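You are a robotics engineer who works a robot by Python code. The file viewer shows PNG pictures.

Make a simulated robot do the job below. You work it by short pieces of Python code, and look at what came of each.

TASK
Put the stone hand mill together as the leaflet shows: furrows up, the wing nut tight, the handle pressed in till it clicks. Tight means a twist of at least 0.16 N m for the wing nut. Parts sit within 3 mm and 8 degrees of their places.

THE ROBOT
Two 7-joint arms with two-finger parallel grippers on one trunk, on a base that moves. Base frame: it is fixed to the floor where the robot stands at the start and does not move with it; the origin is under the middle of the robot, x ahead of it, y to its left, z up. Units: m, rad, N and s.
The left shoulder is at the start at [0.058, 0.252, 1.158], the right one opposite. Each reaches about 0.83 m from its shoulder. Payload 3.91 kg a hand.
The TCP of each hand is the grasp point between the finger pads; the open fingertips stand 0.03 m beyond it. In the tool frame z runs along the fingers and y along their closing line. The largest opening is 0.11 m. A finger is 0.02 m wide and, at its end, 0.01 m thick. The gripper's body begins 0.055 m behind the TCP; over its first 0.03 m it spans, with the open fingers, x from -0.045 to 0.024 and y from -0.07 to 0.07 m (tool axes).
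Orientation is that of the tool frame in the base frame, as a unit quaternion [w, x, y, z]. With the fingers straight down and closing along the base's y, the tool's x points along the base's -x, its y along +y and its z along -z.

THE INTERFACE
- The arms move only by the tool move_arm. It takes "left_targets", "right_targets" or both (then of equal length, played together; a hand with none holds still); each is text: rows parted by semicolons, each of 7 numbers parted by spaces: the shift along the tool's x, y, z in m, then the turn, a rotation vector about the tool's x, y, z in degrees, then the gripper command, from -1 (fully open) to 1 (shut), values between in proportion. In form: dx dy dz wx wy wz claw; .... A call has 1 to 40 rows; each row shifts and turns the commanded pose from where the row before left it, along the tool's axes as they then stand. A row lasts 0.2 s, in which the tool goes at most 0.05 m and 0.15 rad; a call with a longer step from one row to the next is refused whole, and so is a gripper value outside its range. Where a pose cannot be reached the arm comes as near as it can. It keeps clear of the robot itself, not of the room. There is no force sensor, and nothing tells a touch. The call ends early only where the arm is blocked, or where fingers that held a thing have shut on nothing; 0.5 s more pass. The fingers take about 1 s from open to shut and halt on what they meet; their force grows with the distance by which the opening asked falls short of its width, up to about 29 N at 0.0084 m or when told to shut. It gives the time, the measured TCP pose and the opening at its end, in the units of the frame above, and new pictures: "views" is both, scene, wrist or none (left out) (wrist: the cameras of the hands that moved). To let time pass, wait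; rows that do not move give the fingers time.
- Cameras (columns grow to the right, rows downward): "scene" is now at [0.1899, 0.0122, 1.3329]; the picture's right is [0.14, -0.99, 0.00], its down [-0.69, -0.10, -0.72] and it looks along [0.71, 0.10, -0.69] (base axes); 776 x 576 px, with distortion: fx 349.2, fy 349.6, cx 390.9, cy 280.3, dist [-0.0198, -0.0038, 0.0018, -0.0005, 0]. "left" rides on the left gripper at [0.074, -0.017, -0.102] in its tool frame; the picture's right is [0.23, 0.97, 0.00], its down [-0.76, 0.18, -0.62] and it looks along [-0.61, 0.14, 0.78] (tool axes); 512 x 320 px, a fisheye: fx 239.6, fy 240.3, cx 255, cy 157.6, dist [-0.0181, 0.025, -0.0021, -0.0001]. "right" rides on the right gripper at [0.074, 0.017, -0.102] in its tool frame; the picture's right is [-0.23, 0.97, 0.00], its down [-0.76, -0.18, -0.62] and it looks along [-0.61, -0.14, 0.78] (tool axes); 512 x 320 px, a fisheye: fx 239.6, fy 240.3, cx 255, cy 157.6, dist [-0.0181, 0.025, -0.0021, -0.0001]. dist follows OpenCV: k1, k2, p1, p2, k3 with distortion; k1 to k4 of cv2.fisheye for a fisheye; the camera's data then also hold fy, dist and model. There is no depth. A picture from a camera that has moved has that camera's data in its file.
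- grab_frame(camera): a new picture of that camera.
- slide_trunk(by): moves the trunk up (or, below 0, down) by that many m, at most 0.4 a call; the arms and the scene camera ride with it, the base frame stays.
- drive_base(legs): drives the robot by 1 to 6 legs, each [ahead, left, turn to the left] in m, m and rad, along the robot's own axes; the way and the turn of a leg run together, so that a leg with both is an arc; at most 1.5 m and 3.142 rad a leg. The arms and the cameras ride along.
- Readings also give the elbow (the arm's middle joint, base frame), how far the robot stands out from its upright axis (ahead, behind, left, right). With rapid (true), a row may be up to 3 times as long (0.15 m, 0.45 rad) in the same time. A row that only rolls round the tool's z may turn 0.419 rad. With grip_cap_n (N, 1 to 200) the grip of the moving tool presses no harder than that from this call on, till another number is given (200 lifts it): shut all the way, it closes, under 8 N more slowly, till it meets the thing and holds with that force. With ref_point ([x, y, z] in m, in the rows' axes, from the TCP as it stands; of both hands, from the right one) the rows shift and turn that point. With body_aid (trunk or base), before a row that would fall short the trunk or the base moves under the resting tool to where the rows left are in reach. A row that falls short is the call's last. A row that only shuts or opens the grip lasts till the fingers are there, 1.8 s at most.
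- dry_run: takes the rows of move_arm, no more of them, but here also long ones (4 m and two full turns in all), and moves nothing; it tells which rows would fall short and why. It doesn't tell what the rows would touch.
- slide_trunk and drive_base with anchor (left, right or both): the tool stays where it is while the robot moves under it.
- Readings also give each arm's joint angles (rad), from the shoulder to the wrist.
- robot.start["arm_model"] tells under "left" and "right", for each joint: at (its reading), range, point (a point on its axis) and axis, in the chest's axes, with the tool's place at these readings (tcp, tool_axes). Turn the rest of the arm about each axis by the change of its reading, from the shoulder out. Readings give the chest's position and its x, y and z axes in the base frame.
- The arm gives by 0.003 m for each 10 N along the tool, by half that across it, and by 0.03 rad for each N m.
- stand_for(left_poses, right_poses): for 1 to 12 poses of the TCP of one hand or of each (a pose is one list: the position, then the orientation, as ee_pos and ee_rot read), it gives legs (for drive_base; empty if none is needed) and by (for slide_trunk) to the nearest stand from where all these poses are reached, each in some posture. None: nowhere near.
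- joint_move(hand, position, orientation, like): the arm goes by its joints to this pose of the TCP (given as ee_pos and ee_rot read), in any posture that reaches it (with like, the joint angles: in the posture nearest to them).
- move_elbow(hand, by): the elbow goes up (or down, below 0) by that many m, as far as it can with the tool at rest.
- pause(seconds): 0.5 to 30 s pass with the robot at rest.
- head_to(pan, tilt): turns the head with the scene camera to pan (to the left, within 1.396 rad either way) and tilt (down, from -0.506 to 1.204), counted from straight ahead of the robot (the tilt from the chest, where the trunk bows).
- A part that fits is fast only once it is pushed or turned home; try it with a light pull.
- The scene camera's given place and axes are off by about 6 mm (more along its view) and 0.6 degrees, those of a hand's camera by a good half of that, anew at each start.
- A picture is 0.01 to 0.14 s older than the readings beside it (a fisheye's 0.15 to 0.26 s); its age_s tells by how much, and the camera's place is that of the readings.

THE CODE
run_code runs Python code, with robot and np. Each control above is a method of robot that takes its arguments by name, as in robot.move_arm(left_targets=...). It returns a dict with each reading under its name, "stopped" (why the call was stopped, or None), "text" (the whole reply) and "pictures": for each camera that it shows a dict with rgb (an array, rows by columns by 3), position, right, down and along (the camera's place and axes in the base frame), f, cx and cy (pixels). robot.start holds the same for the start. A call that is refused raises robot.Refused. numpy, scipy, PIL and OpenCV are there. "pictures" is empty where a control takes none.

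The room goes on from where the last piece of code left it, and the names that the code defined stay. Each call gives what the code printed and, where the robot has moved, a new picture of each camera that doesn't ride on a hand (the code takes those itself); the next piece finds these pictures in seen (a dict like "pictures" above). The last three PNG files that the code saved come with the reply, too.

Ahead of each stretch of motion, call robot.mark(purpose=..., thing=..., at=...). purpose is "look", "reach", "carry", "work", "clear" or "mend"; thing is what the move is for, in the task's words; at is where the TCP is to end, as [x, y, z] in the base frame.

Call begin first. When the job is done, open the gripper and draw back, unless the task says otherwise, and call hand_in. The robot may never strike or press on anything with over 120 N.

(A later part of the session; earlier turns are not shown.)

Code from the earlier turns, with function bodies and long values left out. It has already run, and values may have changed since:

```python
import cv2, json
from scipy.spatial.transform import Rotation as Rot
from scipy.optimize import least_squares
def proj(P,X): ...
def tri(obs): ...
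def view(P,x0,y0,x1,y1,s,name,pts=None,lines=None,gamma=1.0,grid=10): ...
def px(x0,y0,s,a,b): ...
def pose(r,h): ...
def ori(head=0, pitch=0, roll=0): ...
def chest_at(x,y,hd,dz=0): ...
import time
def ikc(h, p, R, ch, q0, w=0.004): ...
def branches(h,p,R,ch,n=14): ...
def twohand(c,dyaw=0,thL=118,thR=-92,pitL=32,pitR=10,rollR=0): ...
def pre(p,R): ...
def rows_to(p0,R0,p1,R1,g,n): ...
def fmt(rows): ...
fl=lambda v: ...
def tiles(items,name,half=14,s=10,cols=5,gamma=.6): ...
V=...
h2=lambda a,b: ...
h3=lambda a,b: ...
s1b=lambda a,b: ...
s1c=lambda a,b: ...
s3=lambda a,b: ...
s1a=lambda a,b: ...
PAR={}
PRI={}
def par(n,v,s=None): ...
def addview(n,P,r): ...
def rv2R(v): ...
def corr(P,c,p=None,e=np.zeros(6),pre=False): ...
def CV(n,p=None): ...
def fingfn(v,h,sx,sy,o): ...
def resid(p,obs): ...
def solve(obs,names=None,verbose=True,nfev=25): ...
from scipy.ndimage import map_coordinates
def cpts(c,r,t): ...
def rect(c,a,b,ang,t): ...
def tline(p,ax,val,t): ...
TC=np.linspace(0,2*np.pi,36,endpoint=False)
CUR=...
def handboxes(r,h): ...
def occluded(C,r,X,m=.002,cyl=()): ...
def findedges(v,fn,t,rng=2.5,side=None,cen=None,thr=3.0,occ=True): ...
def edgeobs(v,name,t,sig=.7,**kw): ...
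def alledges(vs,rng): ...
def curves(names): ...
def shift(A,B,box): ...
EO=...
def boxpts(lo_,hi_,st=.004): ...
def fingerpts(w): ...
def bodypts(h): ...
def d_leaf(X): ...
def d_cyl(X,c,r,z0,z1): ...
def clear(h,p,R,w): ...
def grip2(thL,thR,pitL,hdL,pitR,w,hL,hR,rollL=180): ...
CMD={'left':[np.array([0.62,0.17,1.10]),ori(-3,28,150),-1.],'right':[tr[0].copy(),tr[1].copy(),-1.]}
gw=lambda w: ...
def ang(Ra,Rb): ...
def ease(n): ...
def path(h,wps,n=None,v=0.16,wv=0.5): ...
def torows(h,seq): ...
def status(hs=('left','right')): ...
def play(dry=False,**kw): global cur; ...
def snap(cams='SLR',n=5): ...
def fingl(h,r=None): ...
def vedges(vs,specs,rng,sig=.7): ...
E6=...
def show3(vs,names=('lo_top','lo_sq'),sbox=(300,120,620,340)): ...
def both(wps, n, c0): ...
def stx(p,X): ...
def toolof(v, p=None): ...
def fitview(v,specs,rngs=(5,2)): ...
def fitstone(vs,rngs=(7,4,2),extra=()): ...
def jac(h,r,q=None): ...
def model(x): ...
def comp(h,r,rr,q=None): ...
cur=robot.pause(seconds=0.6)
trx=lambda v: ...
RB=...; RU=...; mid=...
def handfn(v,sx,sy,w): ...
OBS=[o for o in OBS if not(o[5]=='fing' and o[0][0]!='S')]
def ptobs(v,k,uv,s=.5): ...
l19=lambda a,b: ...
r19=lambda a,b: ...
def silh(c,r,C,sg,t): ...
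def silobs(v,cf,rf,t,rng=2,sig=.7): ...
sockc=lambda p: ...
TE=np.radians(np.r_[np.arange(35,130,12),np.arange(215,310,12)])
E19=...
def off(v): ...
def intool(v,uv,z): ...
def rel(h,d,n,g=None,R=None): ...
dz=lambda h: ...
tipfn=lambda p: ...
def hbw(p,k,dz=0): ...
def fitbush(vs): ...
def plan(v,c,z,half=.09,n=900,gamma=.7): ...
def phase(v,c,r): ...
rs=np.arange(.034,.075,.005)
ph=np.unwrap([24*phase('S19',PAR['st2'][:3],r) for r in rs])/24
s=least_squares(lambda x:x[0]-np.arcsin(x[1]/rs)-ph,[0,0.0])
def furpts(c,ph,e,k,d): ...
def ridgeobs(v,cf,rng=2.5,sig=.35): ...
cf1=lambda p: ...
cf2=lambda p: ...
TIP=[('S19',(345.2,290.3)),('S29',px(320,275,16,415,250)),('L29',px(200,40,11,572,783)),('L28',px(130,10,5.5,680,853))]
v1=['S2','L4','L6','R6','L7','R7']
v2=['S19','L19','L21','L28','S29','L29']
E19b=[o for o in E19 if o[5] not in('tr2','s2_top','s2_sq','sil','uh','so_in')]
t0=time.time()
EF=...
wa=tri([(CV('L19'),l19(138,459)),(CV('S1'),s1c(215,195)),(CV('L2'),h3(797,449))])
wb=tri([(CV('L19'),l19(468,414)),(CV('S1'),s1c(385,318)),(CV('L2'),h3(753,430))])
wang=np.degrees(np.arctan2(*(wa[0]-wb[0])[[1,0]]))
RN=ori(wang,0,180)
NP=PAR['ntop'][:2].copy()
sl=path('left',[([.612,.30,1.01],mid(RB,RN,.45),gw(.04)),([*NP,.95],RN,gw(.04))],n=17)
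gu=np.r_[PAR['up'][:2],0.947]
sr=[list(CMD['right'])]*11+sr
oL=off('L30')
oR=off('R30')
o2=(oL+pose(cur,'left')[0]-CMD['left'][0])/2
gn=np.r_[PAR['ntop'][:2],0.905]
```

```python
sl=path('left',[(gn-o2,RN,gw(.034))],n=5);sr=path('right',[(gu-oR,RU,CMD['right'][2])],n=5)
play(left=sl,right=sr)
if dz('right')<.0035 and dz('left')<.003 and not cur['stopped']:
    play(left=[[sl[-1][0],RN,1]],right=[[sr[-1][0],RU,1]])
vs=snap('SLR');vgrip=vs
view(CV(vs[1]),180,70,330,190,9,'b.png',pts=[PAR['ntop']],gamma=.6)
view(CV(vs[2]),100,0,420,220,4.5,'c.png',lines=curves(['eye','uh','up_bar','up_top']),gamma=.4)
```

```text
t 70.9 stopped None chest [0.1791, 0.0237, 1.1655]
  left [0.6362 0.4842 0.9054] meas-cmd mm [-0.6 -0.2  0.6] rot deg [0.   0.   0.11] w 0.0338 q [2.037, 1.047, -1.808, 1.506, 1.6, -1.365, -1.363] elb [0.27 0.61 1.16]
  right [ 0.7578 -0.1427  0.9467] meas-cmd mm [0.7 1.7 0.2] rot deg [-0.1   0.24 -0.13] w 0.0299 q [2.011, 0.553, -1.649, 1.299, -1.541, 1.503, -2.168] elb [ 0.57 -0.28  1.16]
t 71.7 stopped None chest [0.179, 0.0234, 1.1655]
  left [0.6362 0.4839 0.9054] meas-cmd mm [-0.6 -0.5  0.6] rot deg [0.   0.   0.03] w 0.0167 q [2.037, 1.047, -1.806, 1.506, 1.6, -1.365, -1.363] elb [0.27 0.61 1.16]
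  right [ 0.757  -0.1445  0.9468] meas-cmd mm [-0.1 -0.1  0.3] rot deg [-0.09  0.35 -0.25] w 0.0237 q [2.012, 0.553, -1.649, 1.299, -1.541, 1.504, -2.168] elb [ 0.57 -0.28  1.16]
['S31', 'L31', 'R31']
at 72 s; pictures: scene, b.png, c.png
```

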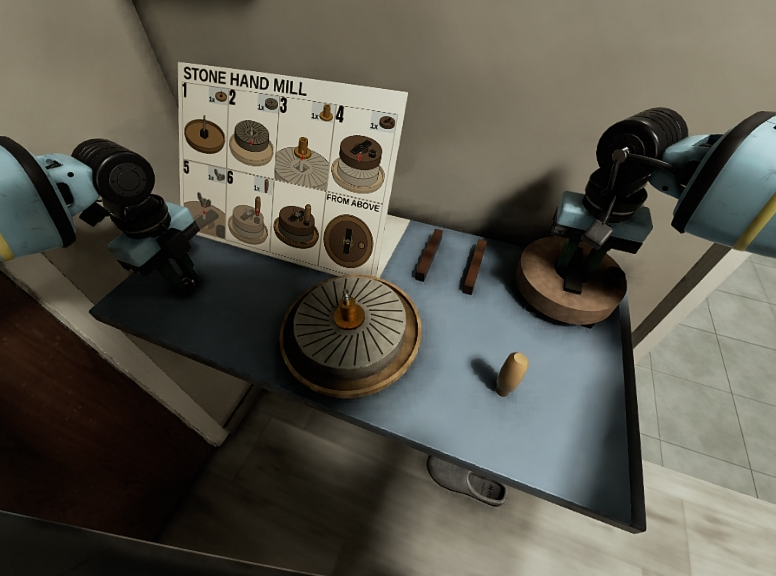

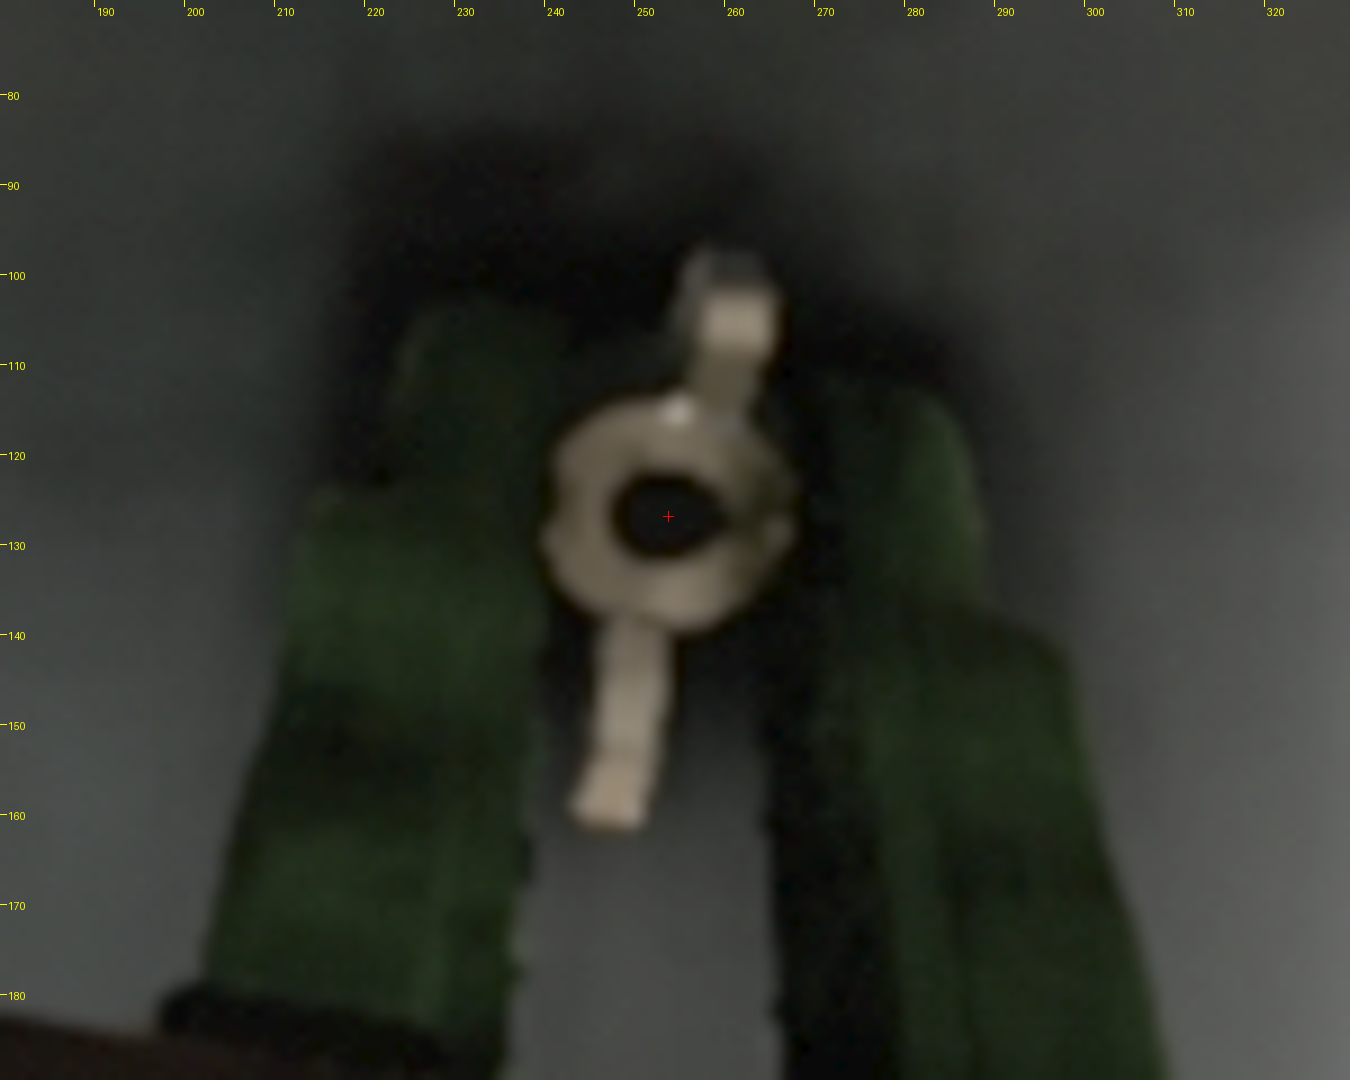

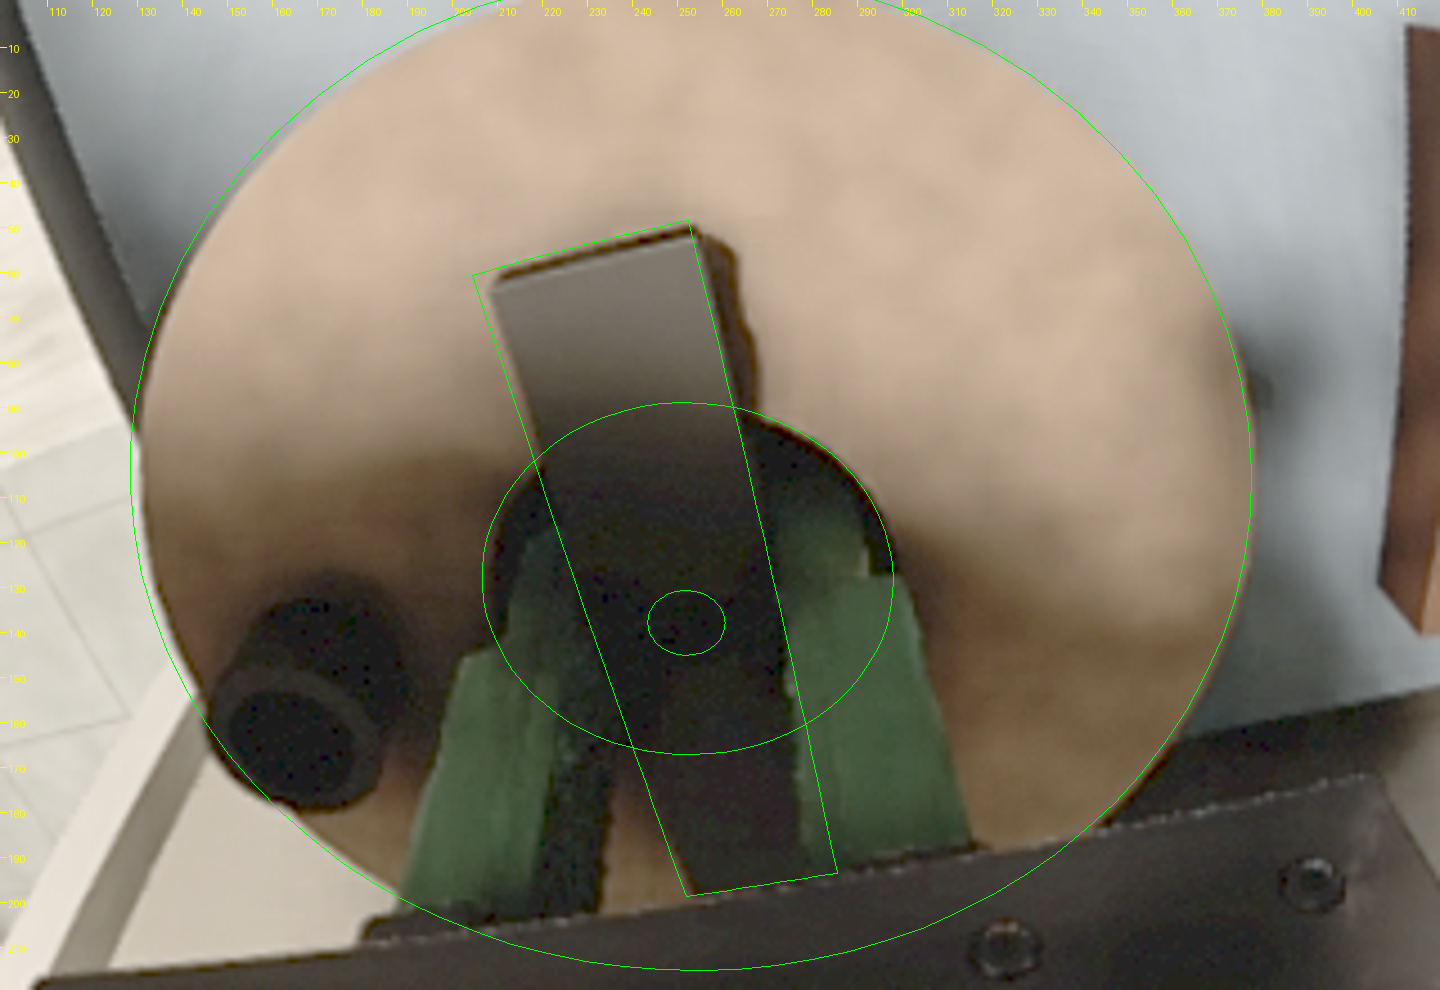

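```python
robot.mark(purpose='carry',thing='upper stone',at=fl([*PAR['tip'][:2],.976]))
play(left=rel('left',[0,0,.05],5),right=rel('right',[-.005,0,.03],5))
vs=snap('SR')
par('ut',[0,0,.0195,0,0,0],[.003,.003,.005,.05,.05,.05])  # upper stone top centre in right tool frame, rotation
RUS=np.diag([-1.,1,-1])
def utw(p,v):
    o,R=toolof(v,p);return o+R@p['ut'][:3],R@rv2R(p['ut'][3:])@RUS
def mkcur(v):
    W=lambda p,X:(lambda o,R:o+X@R.T)(*utw(p,v))
    CUR['h_top']=lambda p,t:W(p,cpts([0,0,0],p['up'][3],t));CUR['h_bot']=lambda p,t:W(p,cpts([0,0,-p['up'][4]],p['up'][3],t));CUR['h_eye']=lambda p,t:W(p,cpts([0,0,0],p['eye'][0],t));CUR['h_sq']=lambda p,t:W(p,rect([0,0,p['up'][5]],p['up'][7],p['up'][6],0,t))
def fitinhand(v,rngs=(5,2)):
    mkcur(v)
    for rng in rngs: solve(vedges([v],[('h_top',TC,None),('h_eye',TE,None),('h_sq',np.linspace(.05,3.95,40),None)],rng),names=['ut'],verbose=False)
    o,R=utw(PAR,v);print(v,'in hand',(PAR['ut'][:3]*1e3).round(2),np.degrees(PAR['ut'][3:]).round(2),'world',o,np.degrees(Rot.from_matrix(R).as_rotvec()).round(2))
fitinhand('R31');fitinhand(vs[1])
view(CV(vs[1]),100,0,420,220,4.5,'c.png',lines=curves(['h_top','h_eye','h_sq']),gamma=.4)
```

```text
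t 73.7 stopped None chest [0.1811, 0.0239, 1.1663]
  left [0.6384 0.4855 0.9541] meas-cmd mm [ 1.6  1.1 -0.7] rot deg [0.   0.   0.11] w 0.0167 q [2.128, 1.058, -1.794, 1.517, 1.639, -1.461, -1.368] elb [0.26 0.6  1.18]
  right [ 0.7513 -0.1435  0.9767] meas-cmd mm [-0.8  0.9  0.2] rot deg [ 0.11 -0.01 -0.25] w 0.0237 q [2.053, 0.569, -1.63, 1.337, -1.522, 1.552, -2.145] elb [ 0.57 -0.28  1.17]
['S32', 'R32']
R31 in hand [-0.19 -0.58 19.37] [-0.27 -1.21 -0.47] world [ 0.7581 -0.1437  0.927 ] [ 0.16 -0.97 -7.87]
R32 in hand [-0.2  -0.53 19.4 ] [-0.22 -1.21 -0.53] world [ 0.7521 -0.1425  0.9568] [ 0.2  -1.11 -7.75]
at 74 s; pictures: scene, c.png
```

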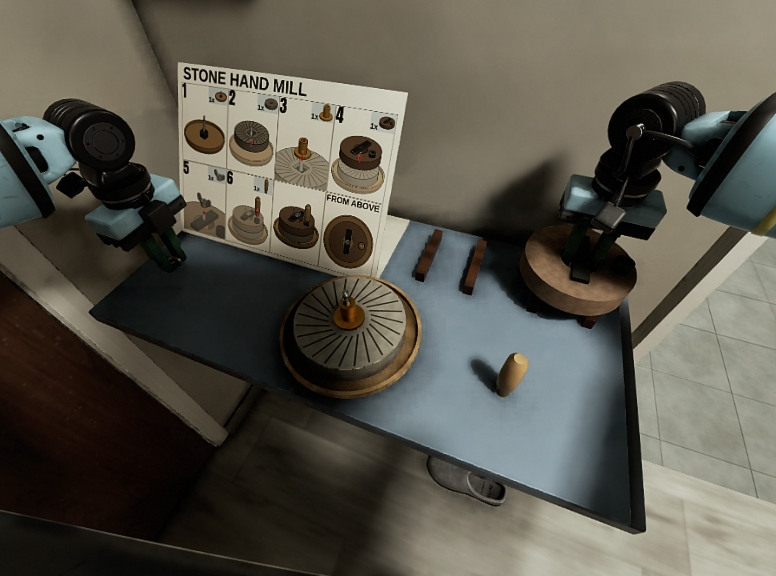

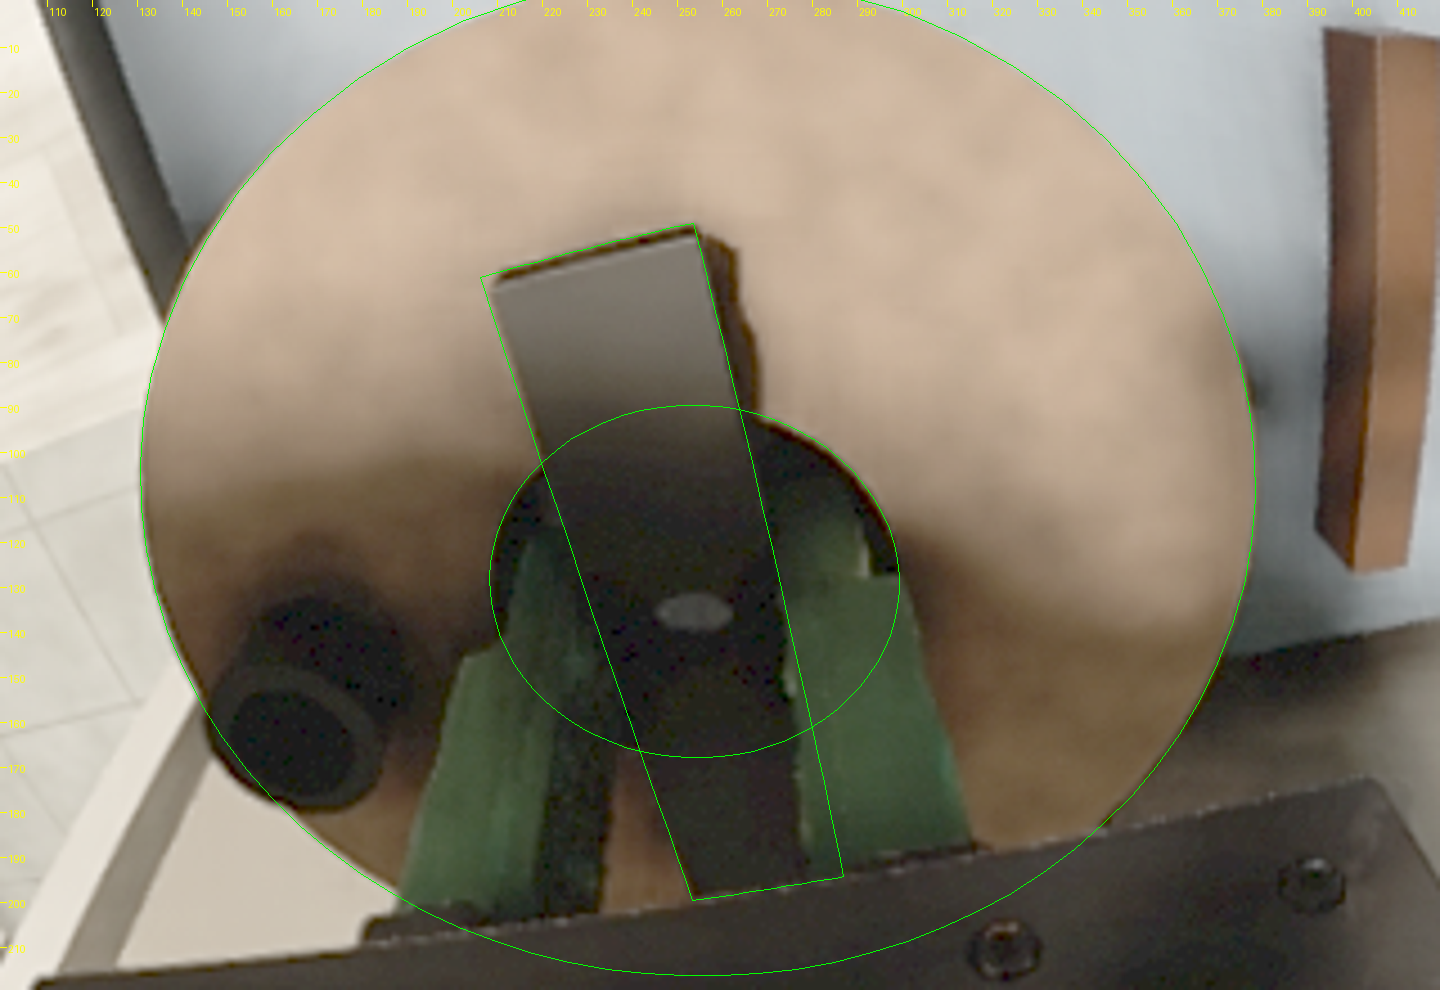

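```python
TP=PAR['tip'].copy()
RW=ori(-10,0,0)
tgt=np.r_[TP[:2]-[.0005,.0008],1.046]
sr=path('right',[([.725,-.085,1.03],RU,1),([.645,.085,1.048],RU,1),(tgt,RU,1)],n=17)
sr+=[[tgt-[0,0,.04*f_],RU,1] for f_ in ease(4)]
sl=path('left',[([.60,.37,1.02],RW,1)],n=17);sl+=[sl[-1]]*4
print(min(d_leaf(np.vstack([cpts(s[0]-[0,0,z],.08,TC) for z in(.019,.053)])).min() for s in sr),min(min(clear('right',s[0],s[1],.024)[k] for k in('leaf','wall','handle')) for s in sr),min(d_cyl(cpts(s[0]-[0,0,.053],.08,TC),TP,.006,.8,.981).min() for s in sr))
if play(dry=True,left=sl,right=sr):
    play(left=sl,right=sr);vs=snap('SLR',6);fitinhand(vs[2],(2,))
    axis=[np.linspace([*TP[:2],.955],TP,5)]
    view(CV(vs[0]),260,220,440,410,6.5,'a.png',lines=curves(['h_top','h_bot','s2_top']),gamma=.6,grid=20)
    view(CV(vs[1]),0,0,320,220,4.5,'b.png',lines=curves(['h_top','h_bot','s2_top']),gamma=.6,grid=20)
    view(CV(vs[2]),60,0,460,230,3.7,'c.png',lines=curves(['h_top'])+axis,gamma=.4,grid=20)
```

```text
0.053452161209445695 0.062 0.014676581851495703
dry: every row is in reach
t 79.1 stopped None chest [0.1798, 0.0247, 1.1657]
  left [0.6018 0.3701 1.0189] meas-cmd mm [ 1.8  0.1 -1.1] rot deg [-0.09  0.24 -0.1 ] w 0.0167 q [2.278, 0.993, -1.77, 1.829, 1.728, -1.564, 0.56] elb [0.28 0.6  1.21]
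  right [0.597  0.1738 1.0067] meas-cmd mm [-0.5 -0.5  0.7] rot deg [-0.11  0.12  0.22] w 0.0237 q [2.117, -0.12, -1.597, 1.267, -1.45, 1.569, -1.532] elb [ 0.55 -0.06  1.19]
['S33', 'L33', 'R33']
R33 in hand [-0.38 -0.45 19.39] [-0.06 -0.48 -0.33] world [0.5986 0.1739 0.9861] [-0.05 -0.44 -7.67]
at 79 s; pictures: scene, a.png, b.png, c.png
```

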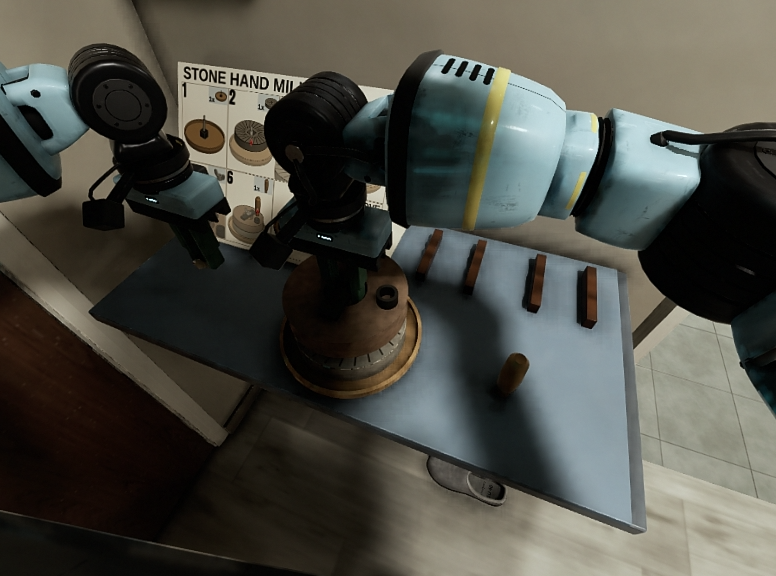

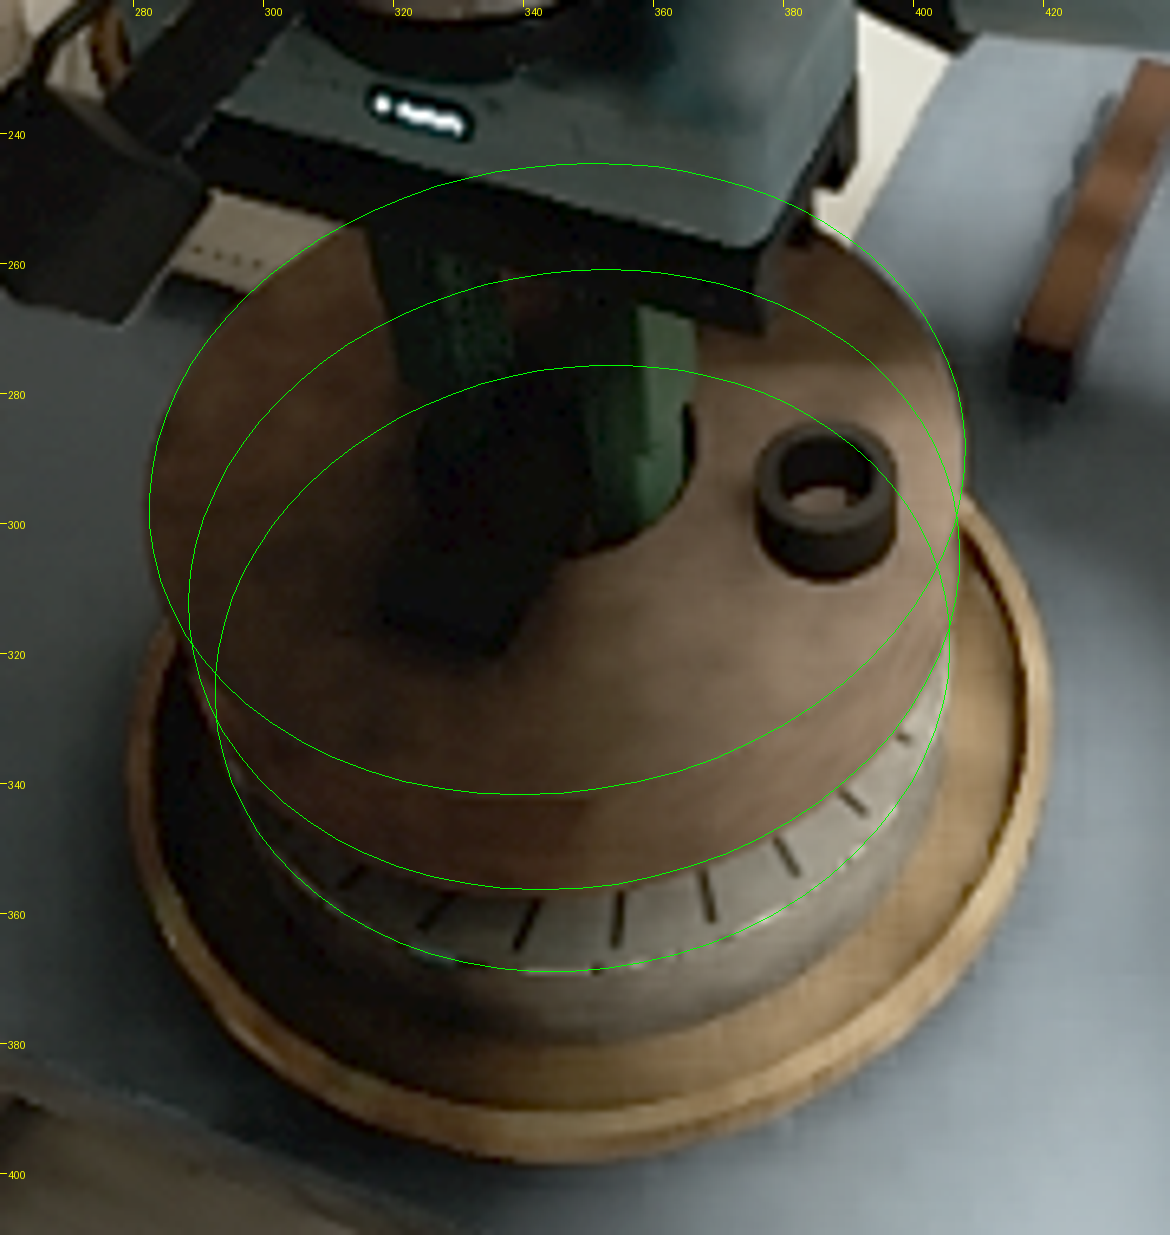

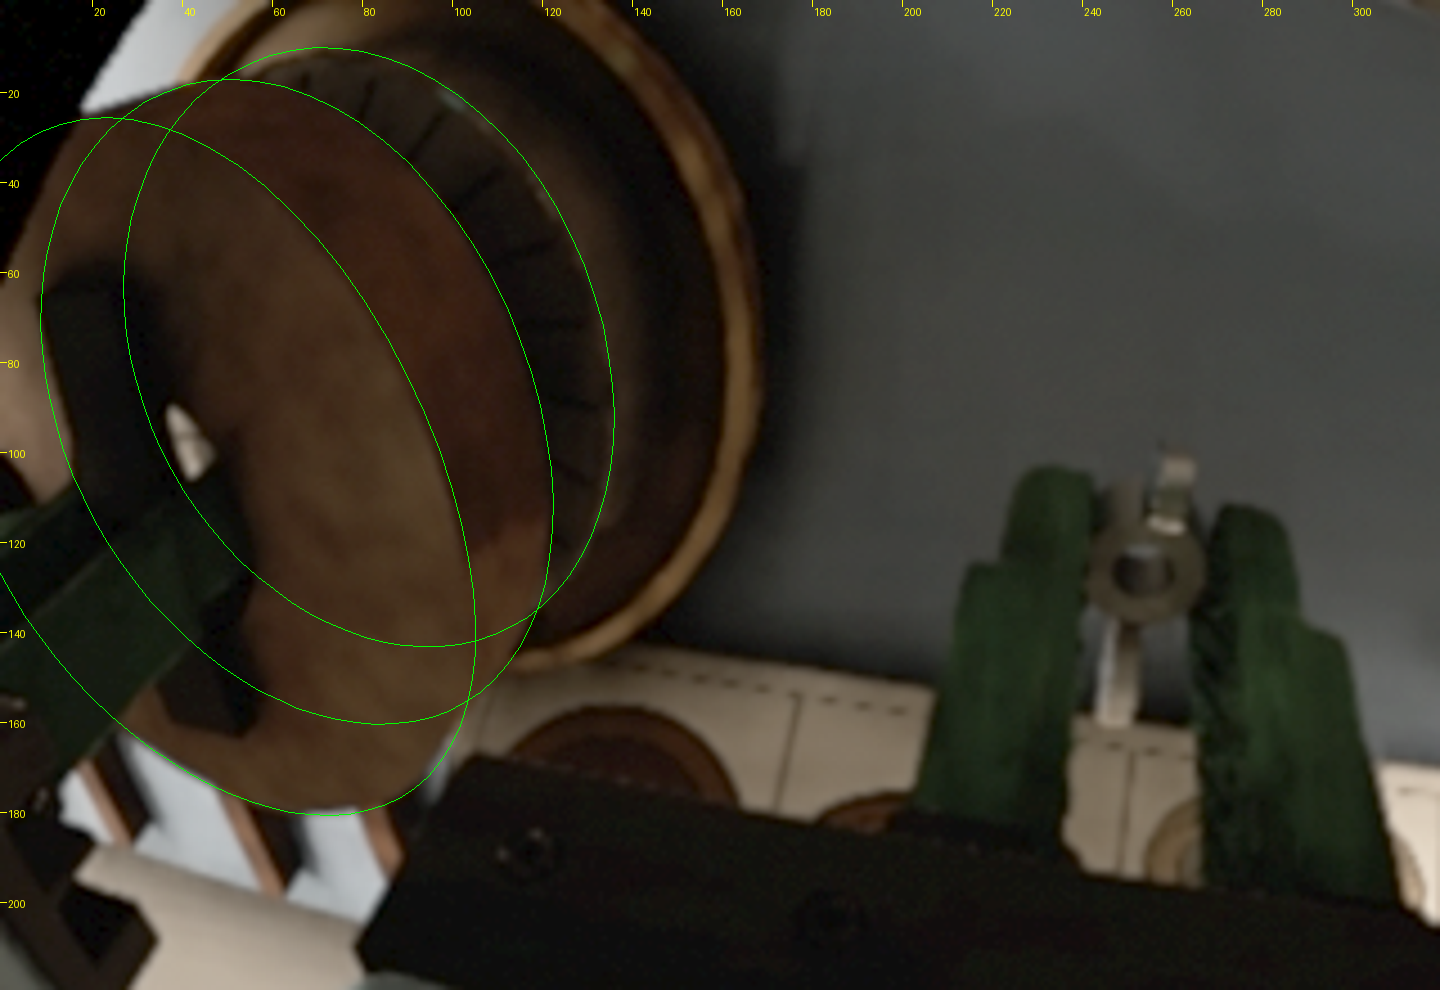

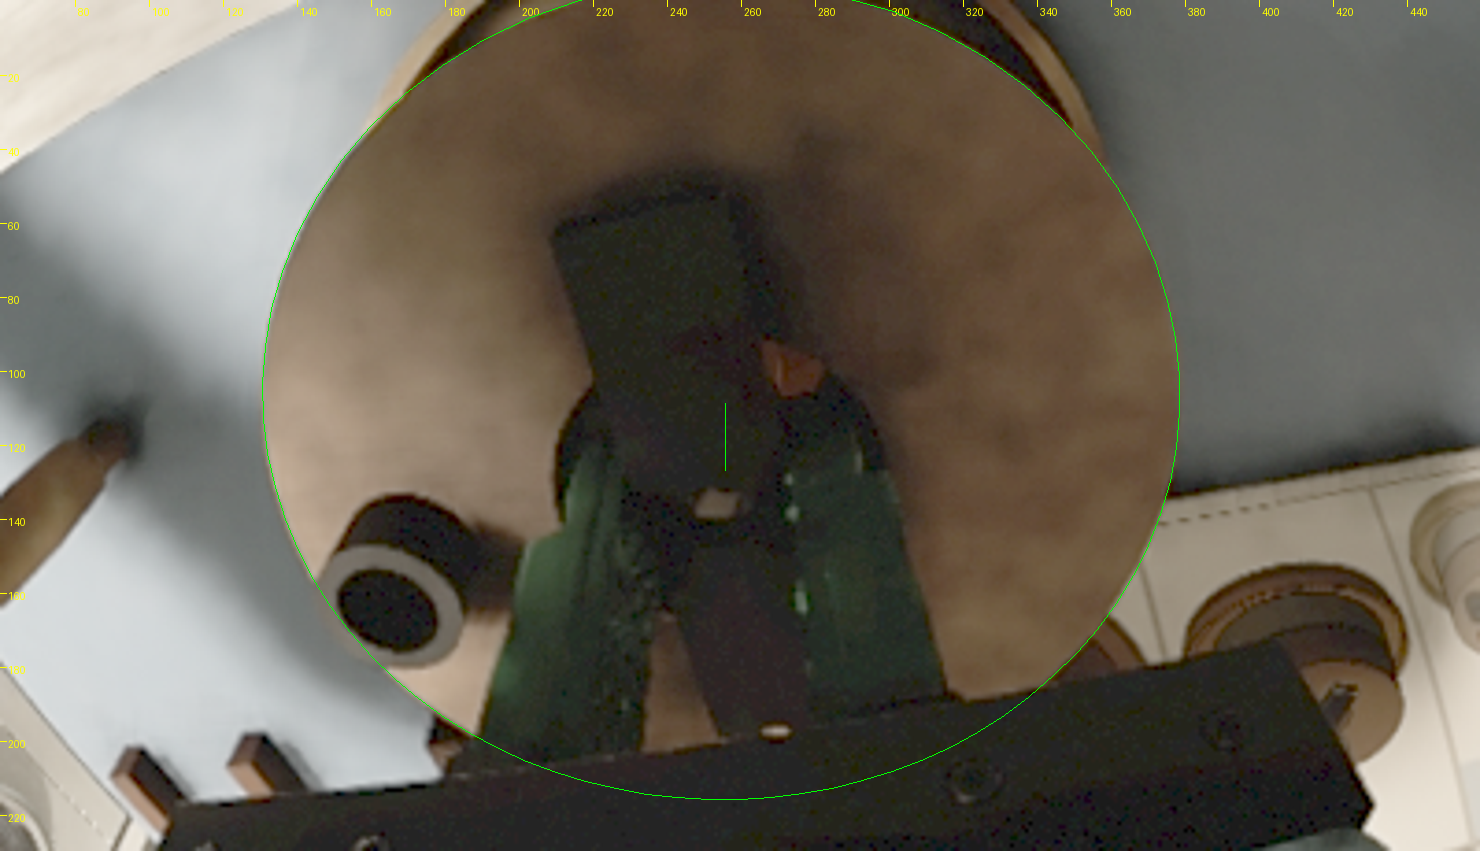

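```python
par('rim',[0.099,0.1045,0.8955],[.002,.002,.002])
CUR['rim_in']=lambda p,t:cpts([*p['tip'][:2],p['rim'][2]],p['rim'][0],t);CUR['rim_out']=lambda p,t:cpts([*p['tip'][:2],p['rim'][2]],p['rim'][1],t)
for rng in(2.5,1.5):
    E=vedges(['L21','L28','L29'],[('rim_in',TC[(np.cos(TC+.44)>-.3)],None),('rim_out',TC[(np.cos(TC+.44)>-.3)],None)],rng)+vedges(['S19','S29'],[('rim_in',TC[11:30],None)],rng)+vedges(['L19'],[('rim_in',TC[1:16],None),('rim_out',TC[1:16],None)],rng)
    solve(E,names=['rim'],verbose=rng<2)
for o,r in zip(E,resid(PAR,E)): print(o[0],o[5],len(r),(r*o[4]).mean().round(2),(r*o[4]).std().round(2))
def vis(v,name,t,blockers):
    C=CV(v);X=CUR[name](PAR,t);ok=np.ones(len(t),bool)
    for c,r,z0,z1 in blockers:
        for z in np.linspace(z0,z1,5):
            s=(z-X[:,2])/(C['position'][2]-X[:,2]);Y=X+(C['position']-X)*s[:,None];ok&=~((s>0.002)&(np.hypot(*(Y[:,:2]-c[:2]).T)<r))
    return t[ok]
def fitheld(vs,rngs=(3,1.8)):
    mkcur(vs[2])
    for v in vs: PRI['v_'+v]=(np.zeros(6),np.array([.0008]*3+[.0015]*3))
    PRI['ut']=(np.array([-.0003,-.0003,.0194,0,-.005,-.005]),np.array([.002,.001,.002,.005,.008,.01]))
    T72=np.linspace(0,2*np.pi,72,endpoint=False)
    for rng in rngs:
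        o=utw(PAR,vs[2])[0];bl=[(o,.083,o[2]-.034,o[2]),(PAR['st2'],.082,.89,.9217)];E=[]
        for v in vs:
            for nme in('rim_in','s2_top')+(('rim_out',) if v[0]=='R' else()): 
                t=vis(v,nme,T72,bl)
                if len(t): E+=edgeobs(v,nme,t,rng=rng,sig=1.,thr=4)
            E+=vedges([v],[('h_top',TC,None)],rng)+(vedges([v],[('h_bot',TC,1)],rng) if v[0]!='R' else [])
        solve(E,names=['ut']+['v_'+v for v in vs],verbose=False)
    for o,r in zip(E,resid(PAR,E)): print(o[0],o[5],len(r),(r*o[4]).mean().round(2),(r*o[4]).std().round(2))
    o,R=utw(PAR,vs[2]);print('stone',o,'off tip mm',((o-PAR['tip'])*1e3).round(2),np.degrees(Rot.from_matrix(R).as_rotvec()).round(2));return o
o=fitheld(vs)
```

```text
cost 13.928078939843115 146
rim [0.0984 0.1039 0.8973] +- [0.0001 0.0001 0.0002]
L21 rim_in 14 0.12 0.38
L21 rim_out 13 0.02 0.36
L28 rim_in 14 -0.03 0.39
L28 rim_out 13 0.03 0.36
L29 rim_in 13 0.04 0.29
L29 rim_out 13 -0.08 0.24
S19 rim_in 19 -0.15 0.18
S29 rim_in 19 -0.11 0.21
L19 rim_in 13 0.22 0.12
L19 rim_out 12 0.01 0.35
S33 rim_in 42 -0.02 0.16
S33 s2_top 24 -0.16 0.65
S33 h_top 17 0.03 0.2
S33 h_bot 13 -0.09 0.34
L33 rim_in 21 -0.14 0.39
L33 s2_top 20 0.44 0.81
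L33 h_top 7 0.08 0.1
L33 h_bot 9 -0.17 0.36
R33 rim_in 3 0.01 0.24
R33 rim_out 5 0.33 0.14
R33 h_top 16 0.05 0.22
stone [0.5967 0.174  0.9867] off tip mm [-1.29 -1.11  6.21] [-0.13  0.14 -7.72]
at 79 s; pictures: none, as the robot has not moved
```

```python
play(right=rel('right',[.0013,.0011,-.0035],2))
vs=snap('SLR',6);o=fitheld(vs)
if np.hypot(*(o-TP)[:2])<.0008:
    play(right=rel('right',np.r_[(TP-o)[:2]*.7,-.009],4))
    vs=snap('SLR',6);o=fitheld(vs)
view(CV(vs[2]),190,80,320,190,9,'c.png',lines=axis,gamma=.4,grid=20)
```

```text
t 79.9 stopped None chest [0.1796, 0.0248, 1.1657]
  right [0.5976 0.1739 1.0012] meas-cmd mm [-1.2 -1.5 -1.3] rot deg [-0.11  0.12  0.22] w 0.0237 q [2.11, -0.122, -1.602, 1.262, -1.456, 1.564, -1.536] elb [ 0.55 -0.06  1.19]
['S34', 'L34', 'R34']
S34 rim_in 43 -0.04 0.21
S34 s2_top 25 0.12 0.76
S34 h_top 18 0.03 0.28
S34 h_bot 12 -0.12 0.09
L34 rim_in 22 -0.17 0.38
L34 s2_top 20 0.29 0.75
L34 h_top 6 0.19 0.2
L34 h_bot 10 0.03 0.14
R34 rim_in 5 -0.12 0.17
R34 rim_out 7 0.15 0.11
R34 h_top 14 0.03 0.24
stone [0.5976 0.1745 0.9828] off tip mm [-0.44 -0.62  2.34] [-0.04 -0.23 -7.69]
t 81.1 stopped None chest [0.1797, 0.0248, 1.1657]
  right [0.5989 0.1752 0.993 ] meas-cmd mm [-0.2 -0.7 -0.5] rot deg [-0.11  0.12  0.22] w 0.0237 q [2.096, -0.124, -1.611, 1.264, -1.466, 1.552, -1.534] elb [ 0.55 -0.06  1.19]
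['S35', 'L35', 'R35']
S35 rim_in 42 -0.13 0.1
S35 s2_top 23 0.44 0.57
S35 h_top 19 0.05 0.31
S35 h_bot 14 -0.3 0.29
L35 rim_in 23 -0.19 0.33
L35 s2_top 24 0.28 0.68
L35 h_top 6 0.14 0.14
L35 h_bot 10 0.09 0.12
R35 rim_in 5 -0.18 0.11
R35 rim_out 7 0.23 0.13
R35 h_top 16 0.02 0.17
stone [0.5979 0.1744 0.974 ] off tip mm [-0.17 -0.75 -6.47] [-0.   -0.12 -7.62]
at 81 s; pictures: scene, c.png
```

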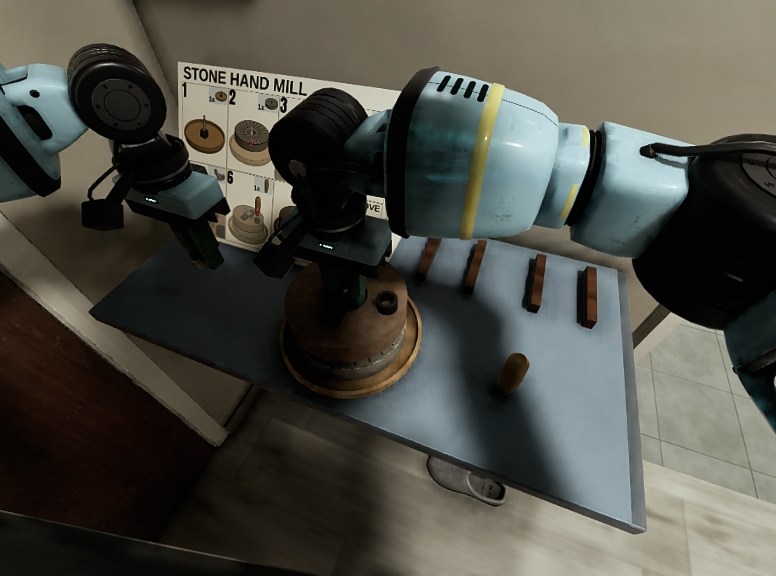

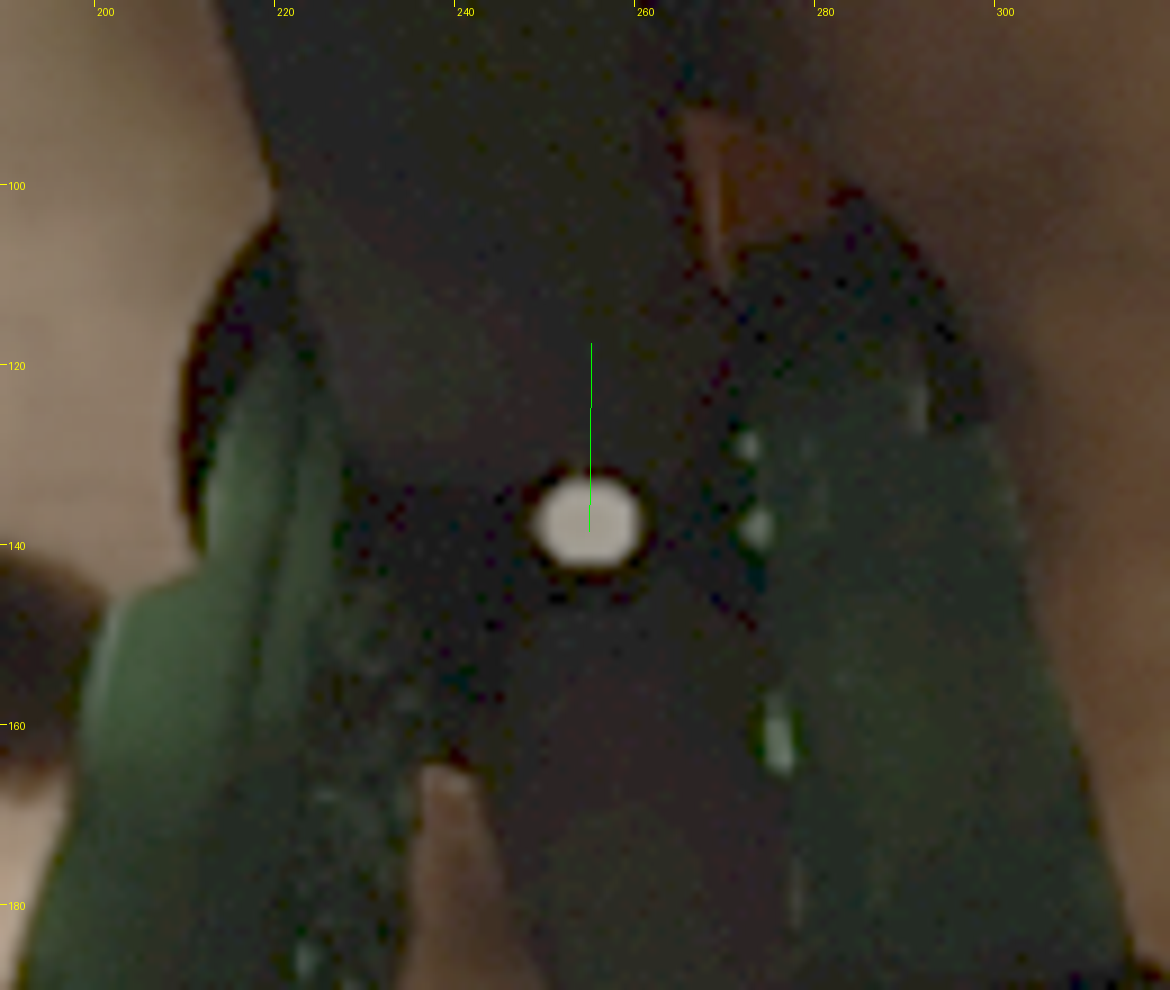

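```python
p0=CMD['right'][0]
play(right=path('right',[(p0+[.0002,.0006,-.005],RU,1),(p0+[.0003,.0006,-.021],RU,1)],n=6))
vs=snap('SLR',6);o=fitheld(vs)
view(CV(vs[0]),260,220,440,410,6.5,'a.png',gamma=.5,grid=20)
view(CV(vs[1]),0,0,200,200,6,'b.png',gamma=.45,grid=20)
view(CV(vs[2]),190,80,320,190,9,'c.png',lines=axis,gamma=.4,grid=20)
```

```text
t 82.4 stopped None chest [0.1794, 0.0247, 1.1659]
  right [0.5993 0.1762 0.9765] meas-cmd mm [-0.1 -0.3  4. ] rot deg [-0.11  0.01  0.22] w 0.0237 q [2.072, -0.129, -1.635, 1.257, -1.482, 1.522, -1.538] elb [ 0.55 -0.05  1.18]
['S36', 'L36', 'R36']
S36 rim_in 43 -0.12 0.15
S36 s2_top 19 0.55 0.53
S36 h_top 19 -0.02 0.42
S36 h_bot 12 -0.46 0.42
L36 rim_in 22 0.12 0.23
L36 h_top 9 0.37 0.48
L36 h_bot 11 -0.28 0.66
R36 rim_in 8 -0.29 0.1
R36 rim_out 11 0.2 0.22
R36 h_top 17 -0.03 0.33
stone [0.5984 0.1756 0.9564] off tip mm [  0.39   0.49 -24.08] [ 0.09  0.17 -7.61]
at 82 s; pictures: scene, a.png, b.png, c.png
```

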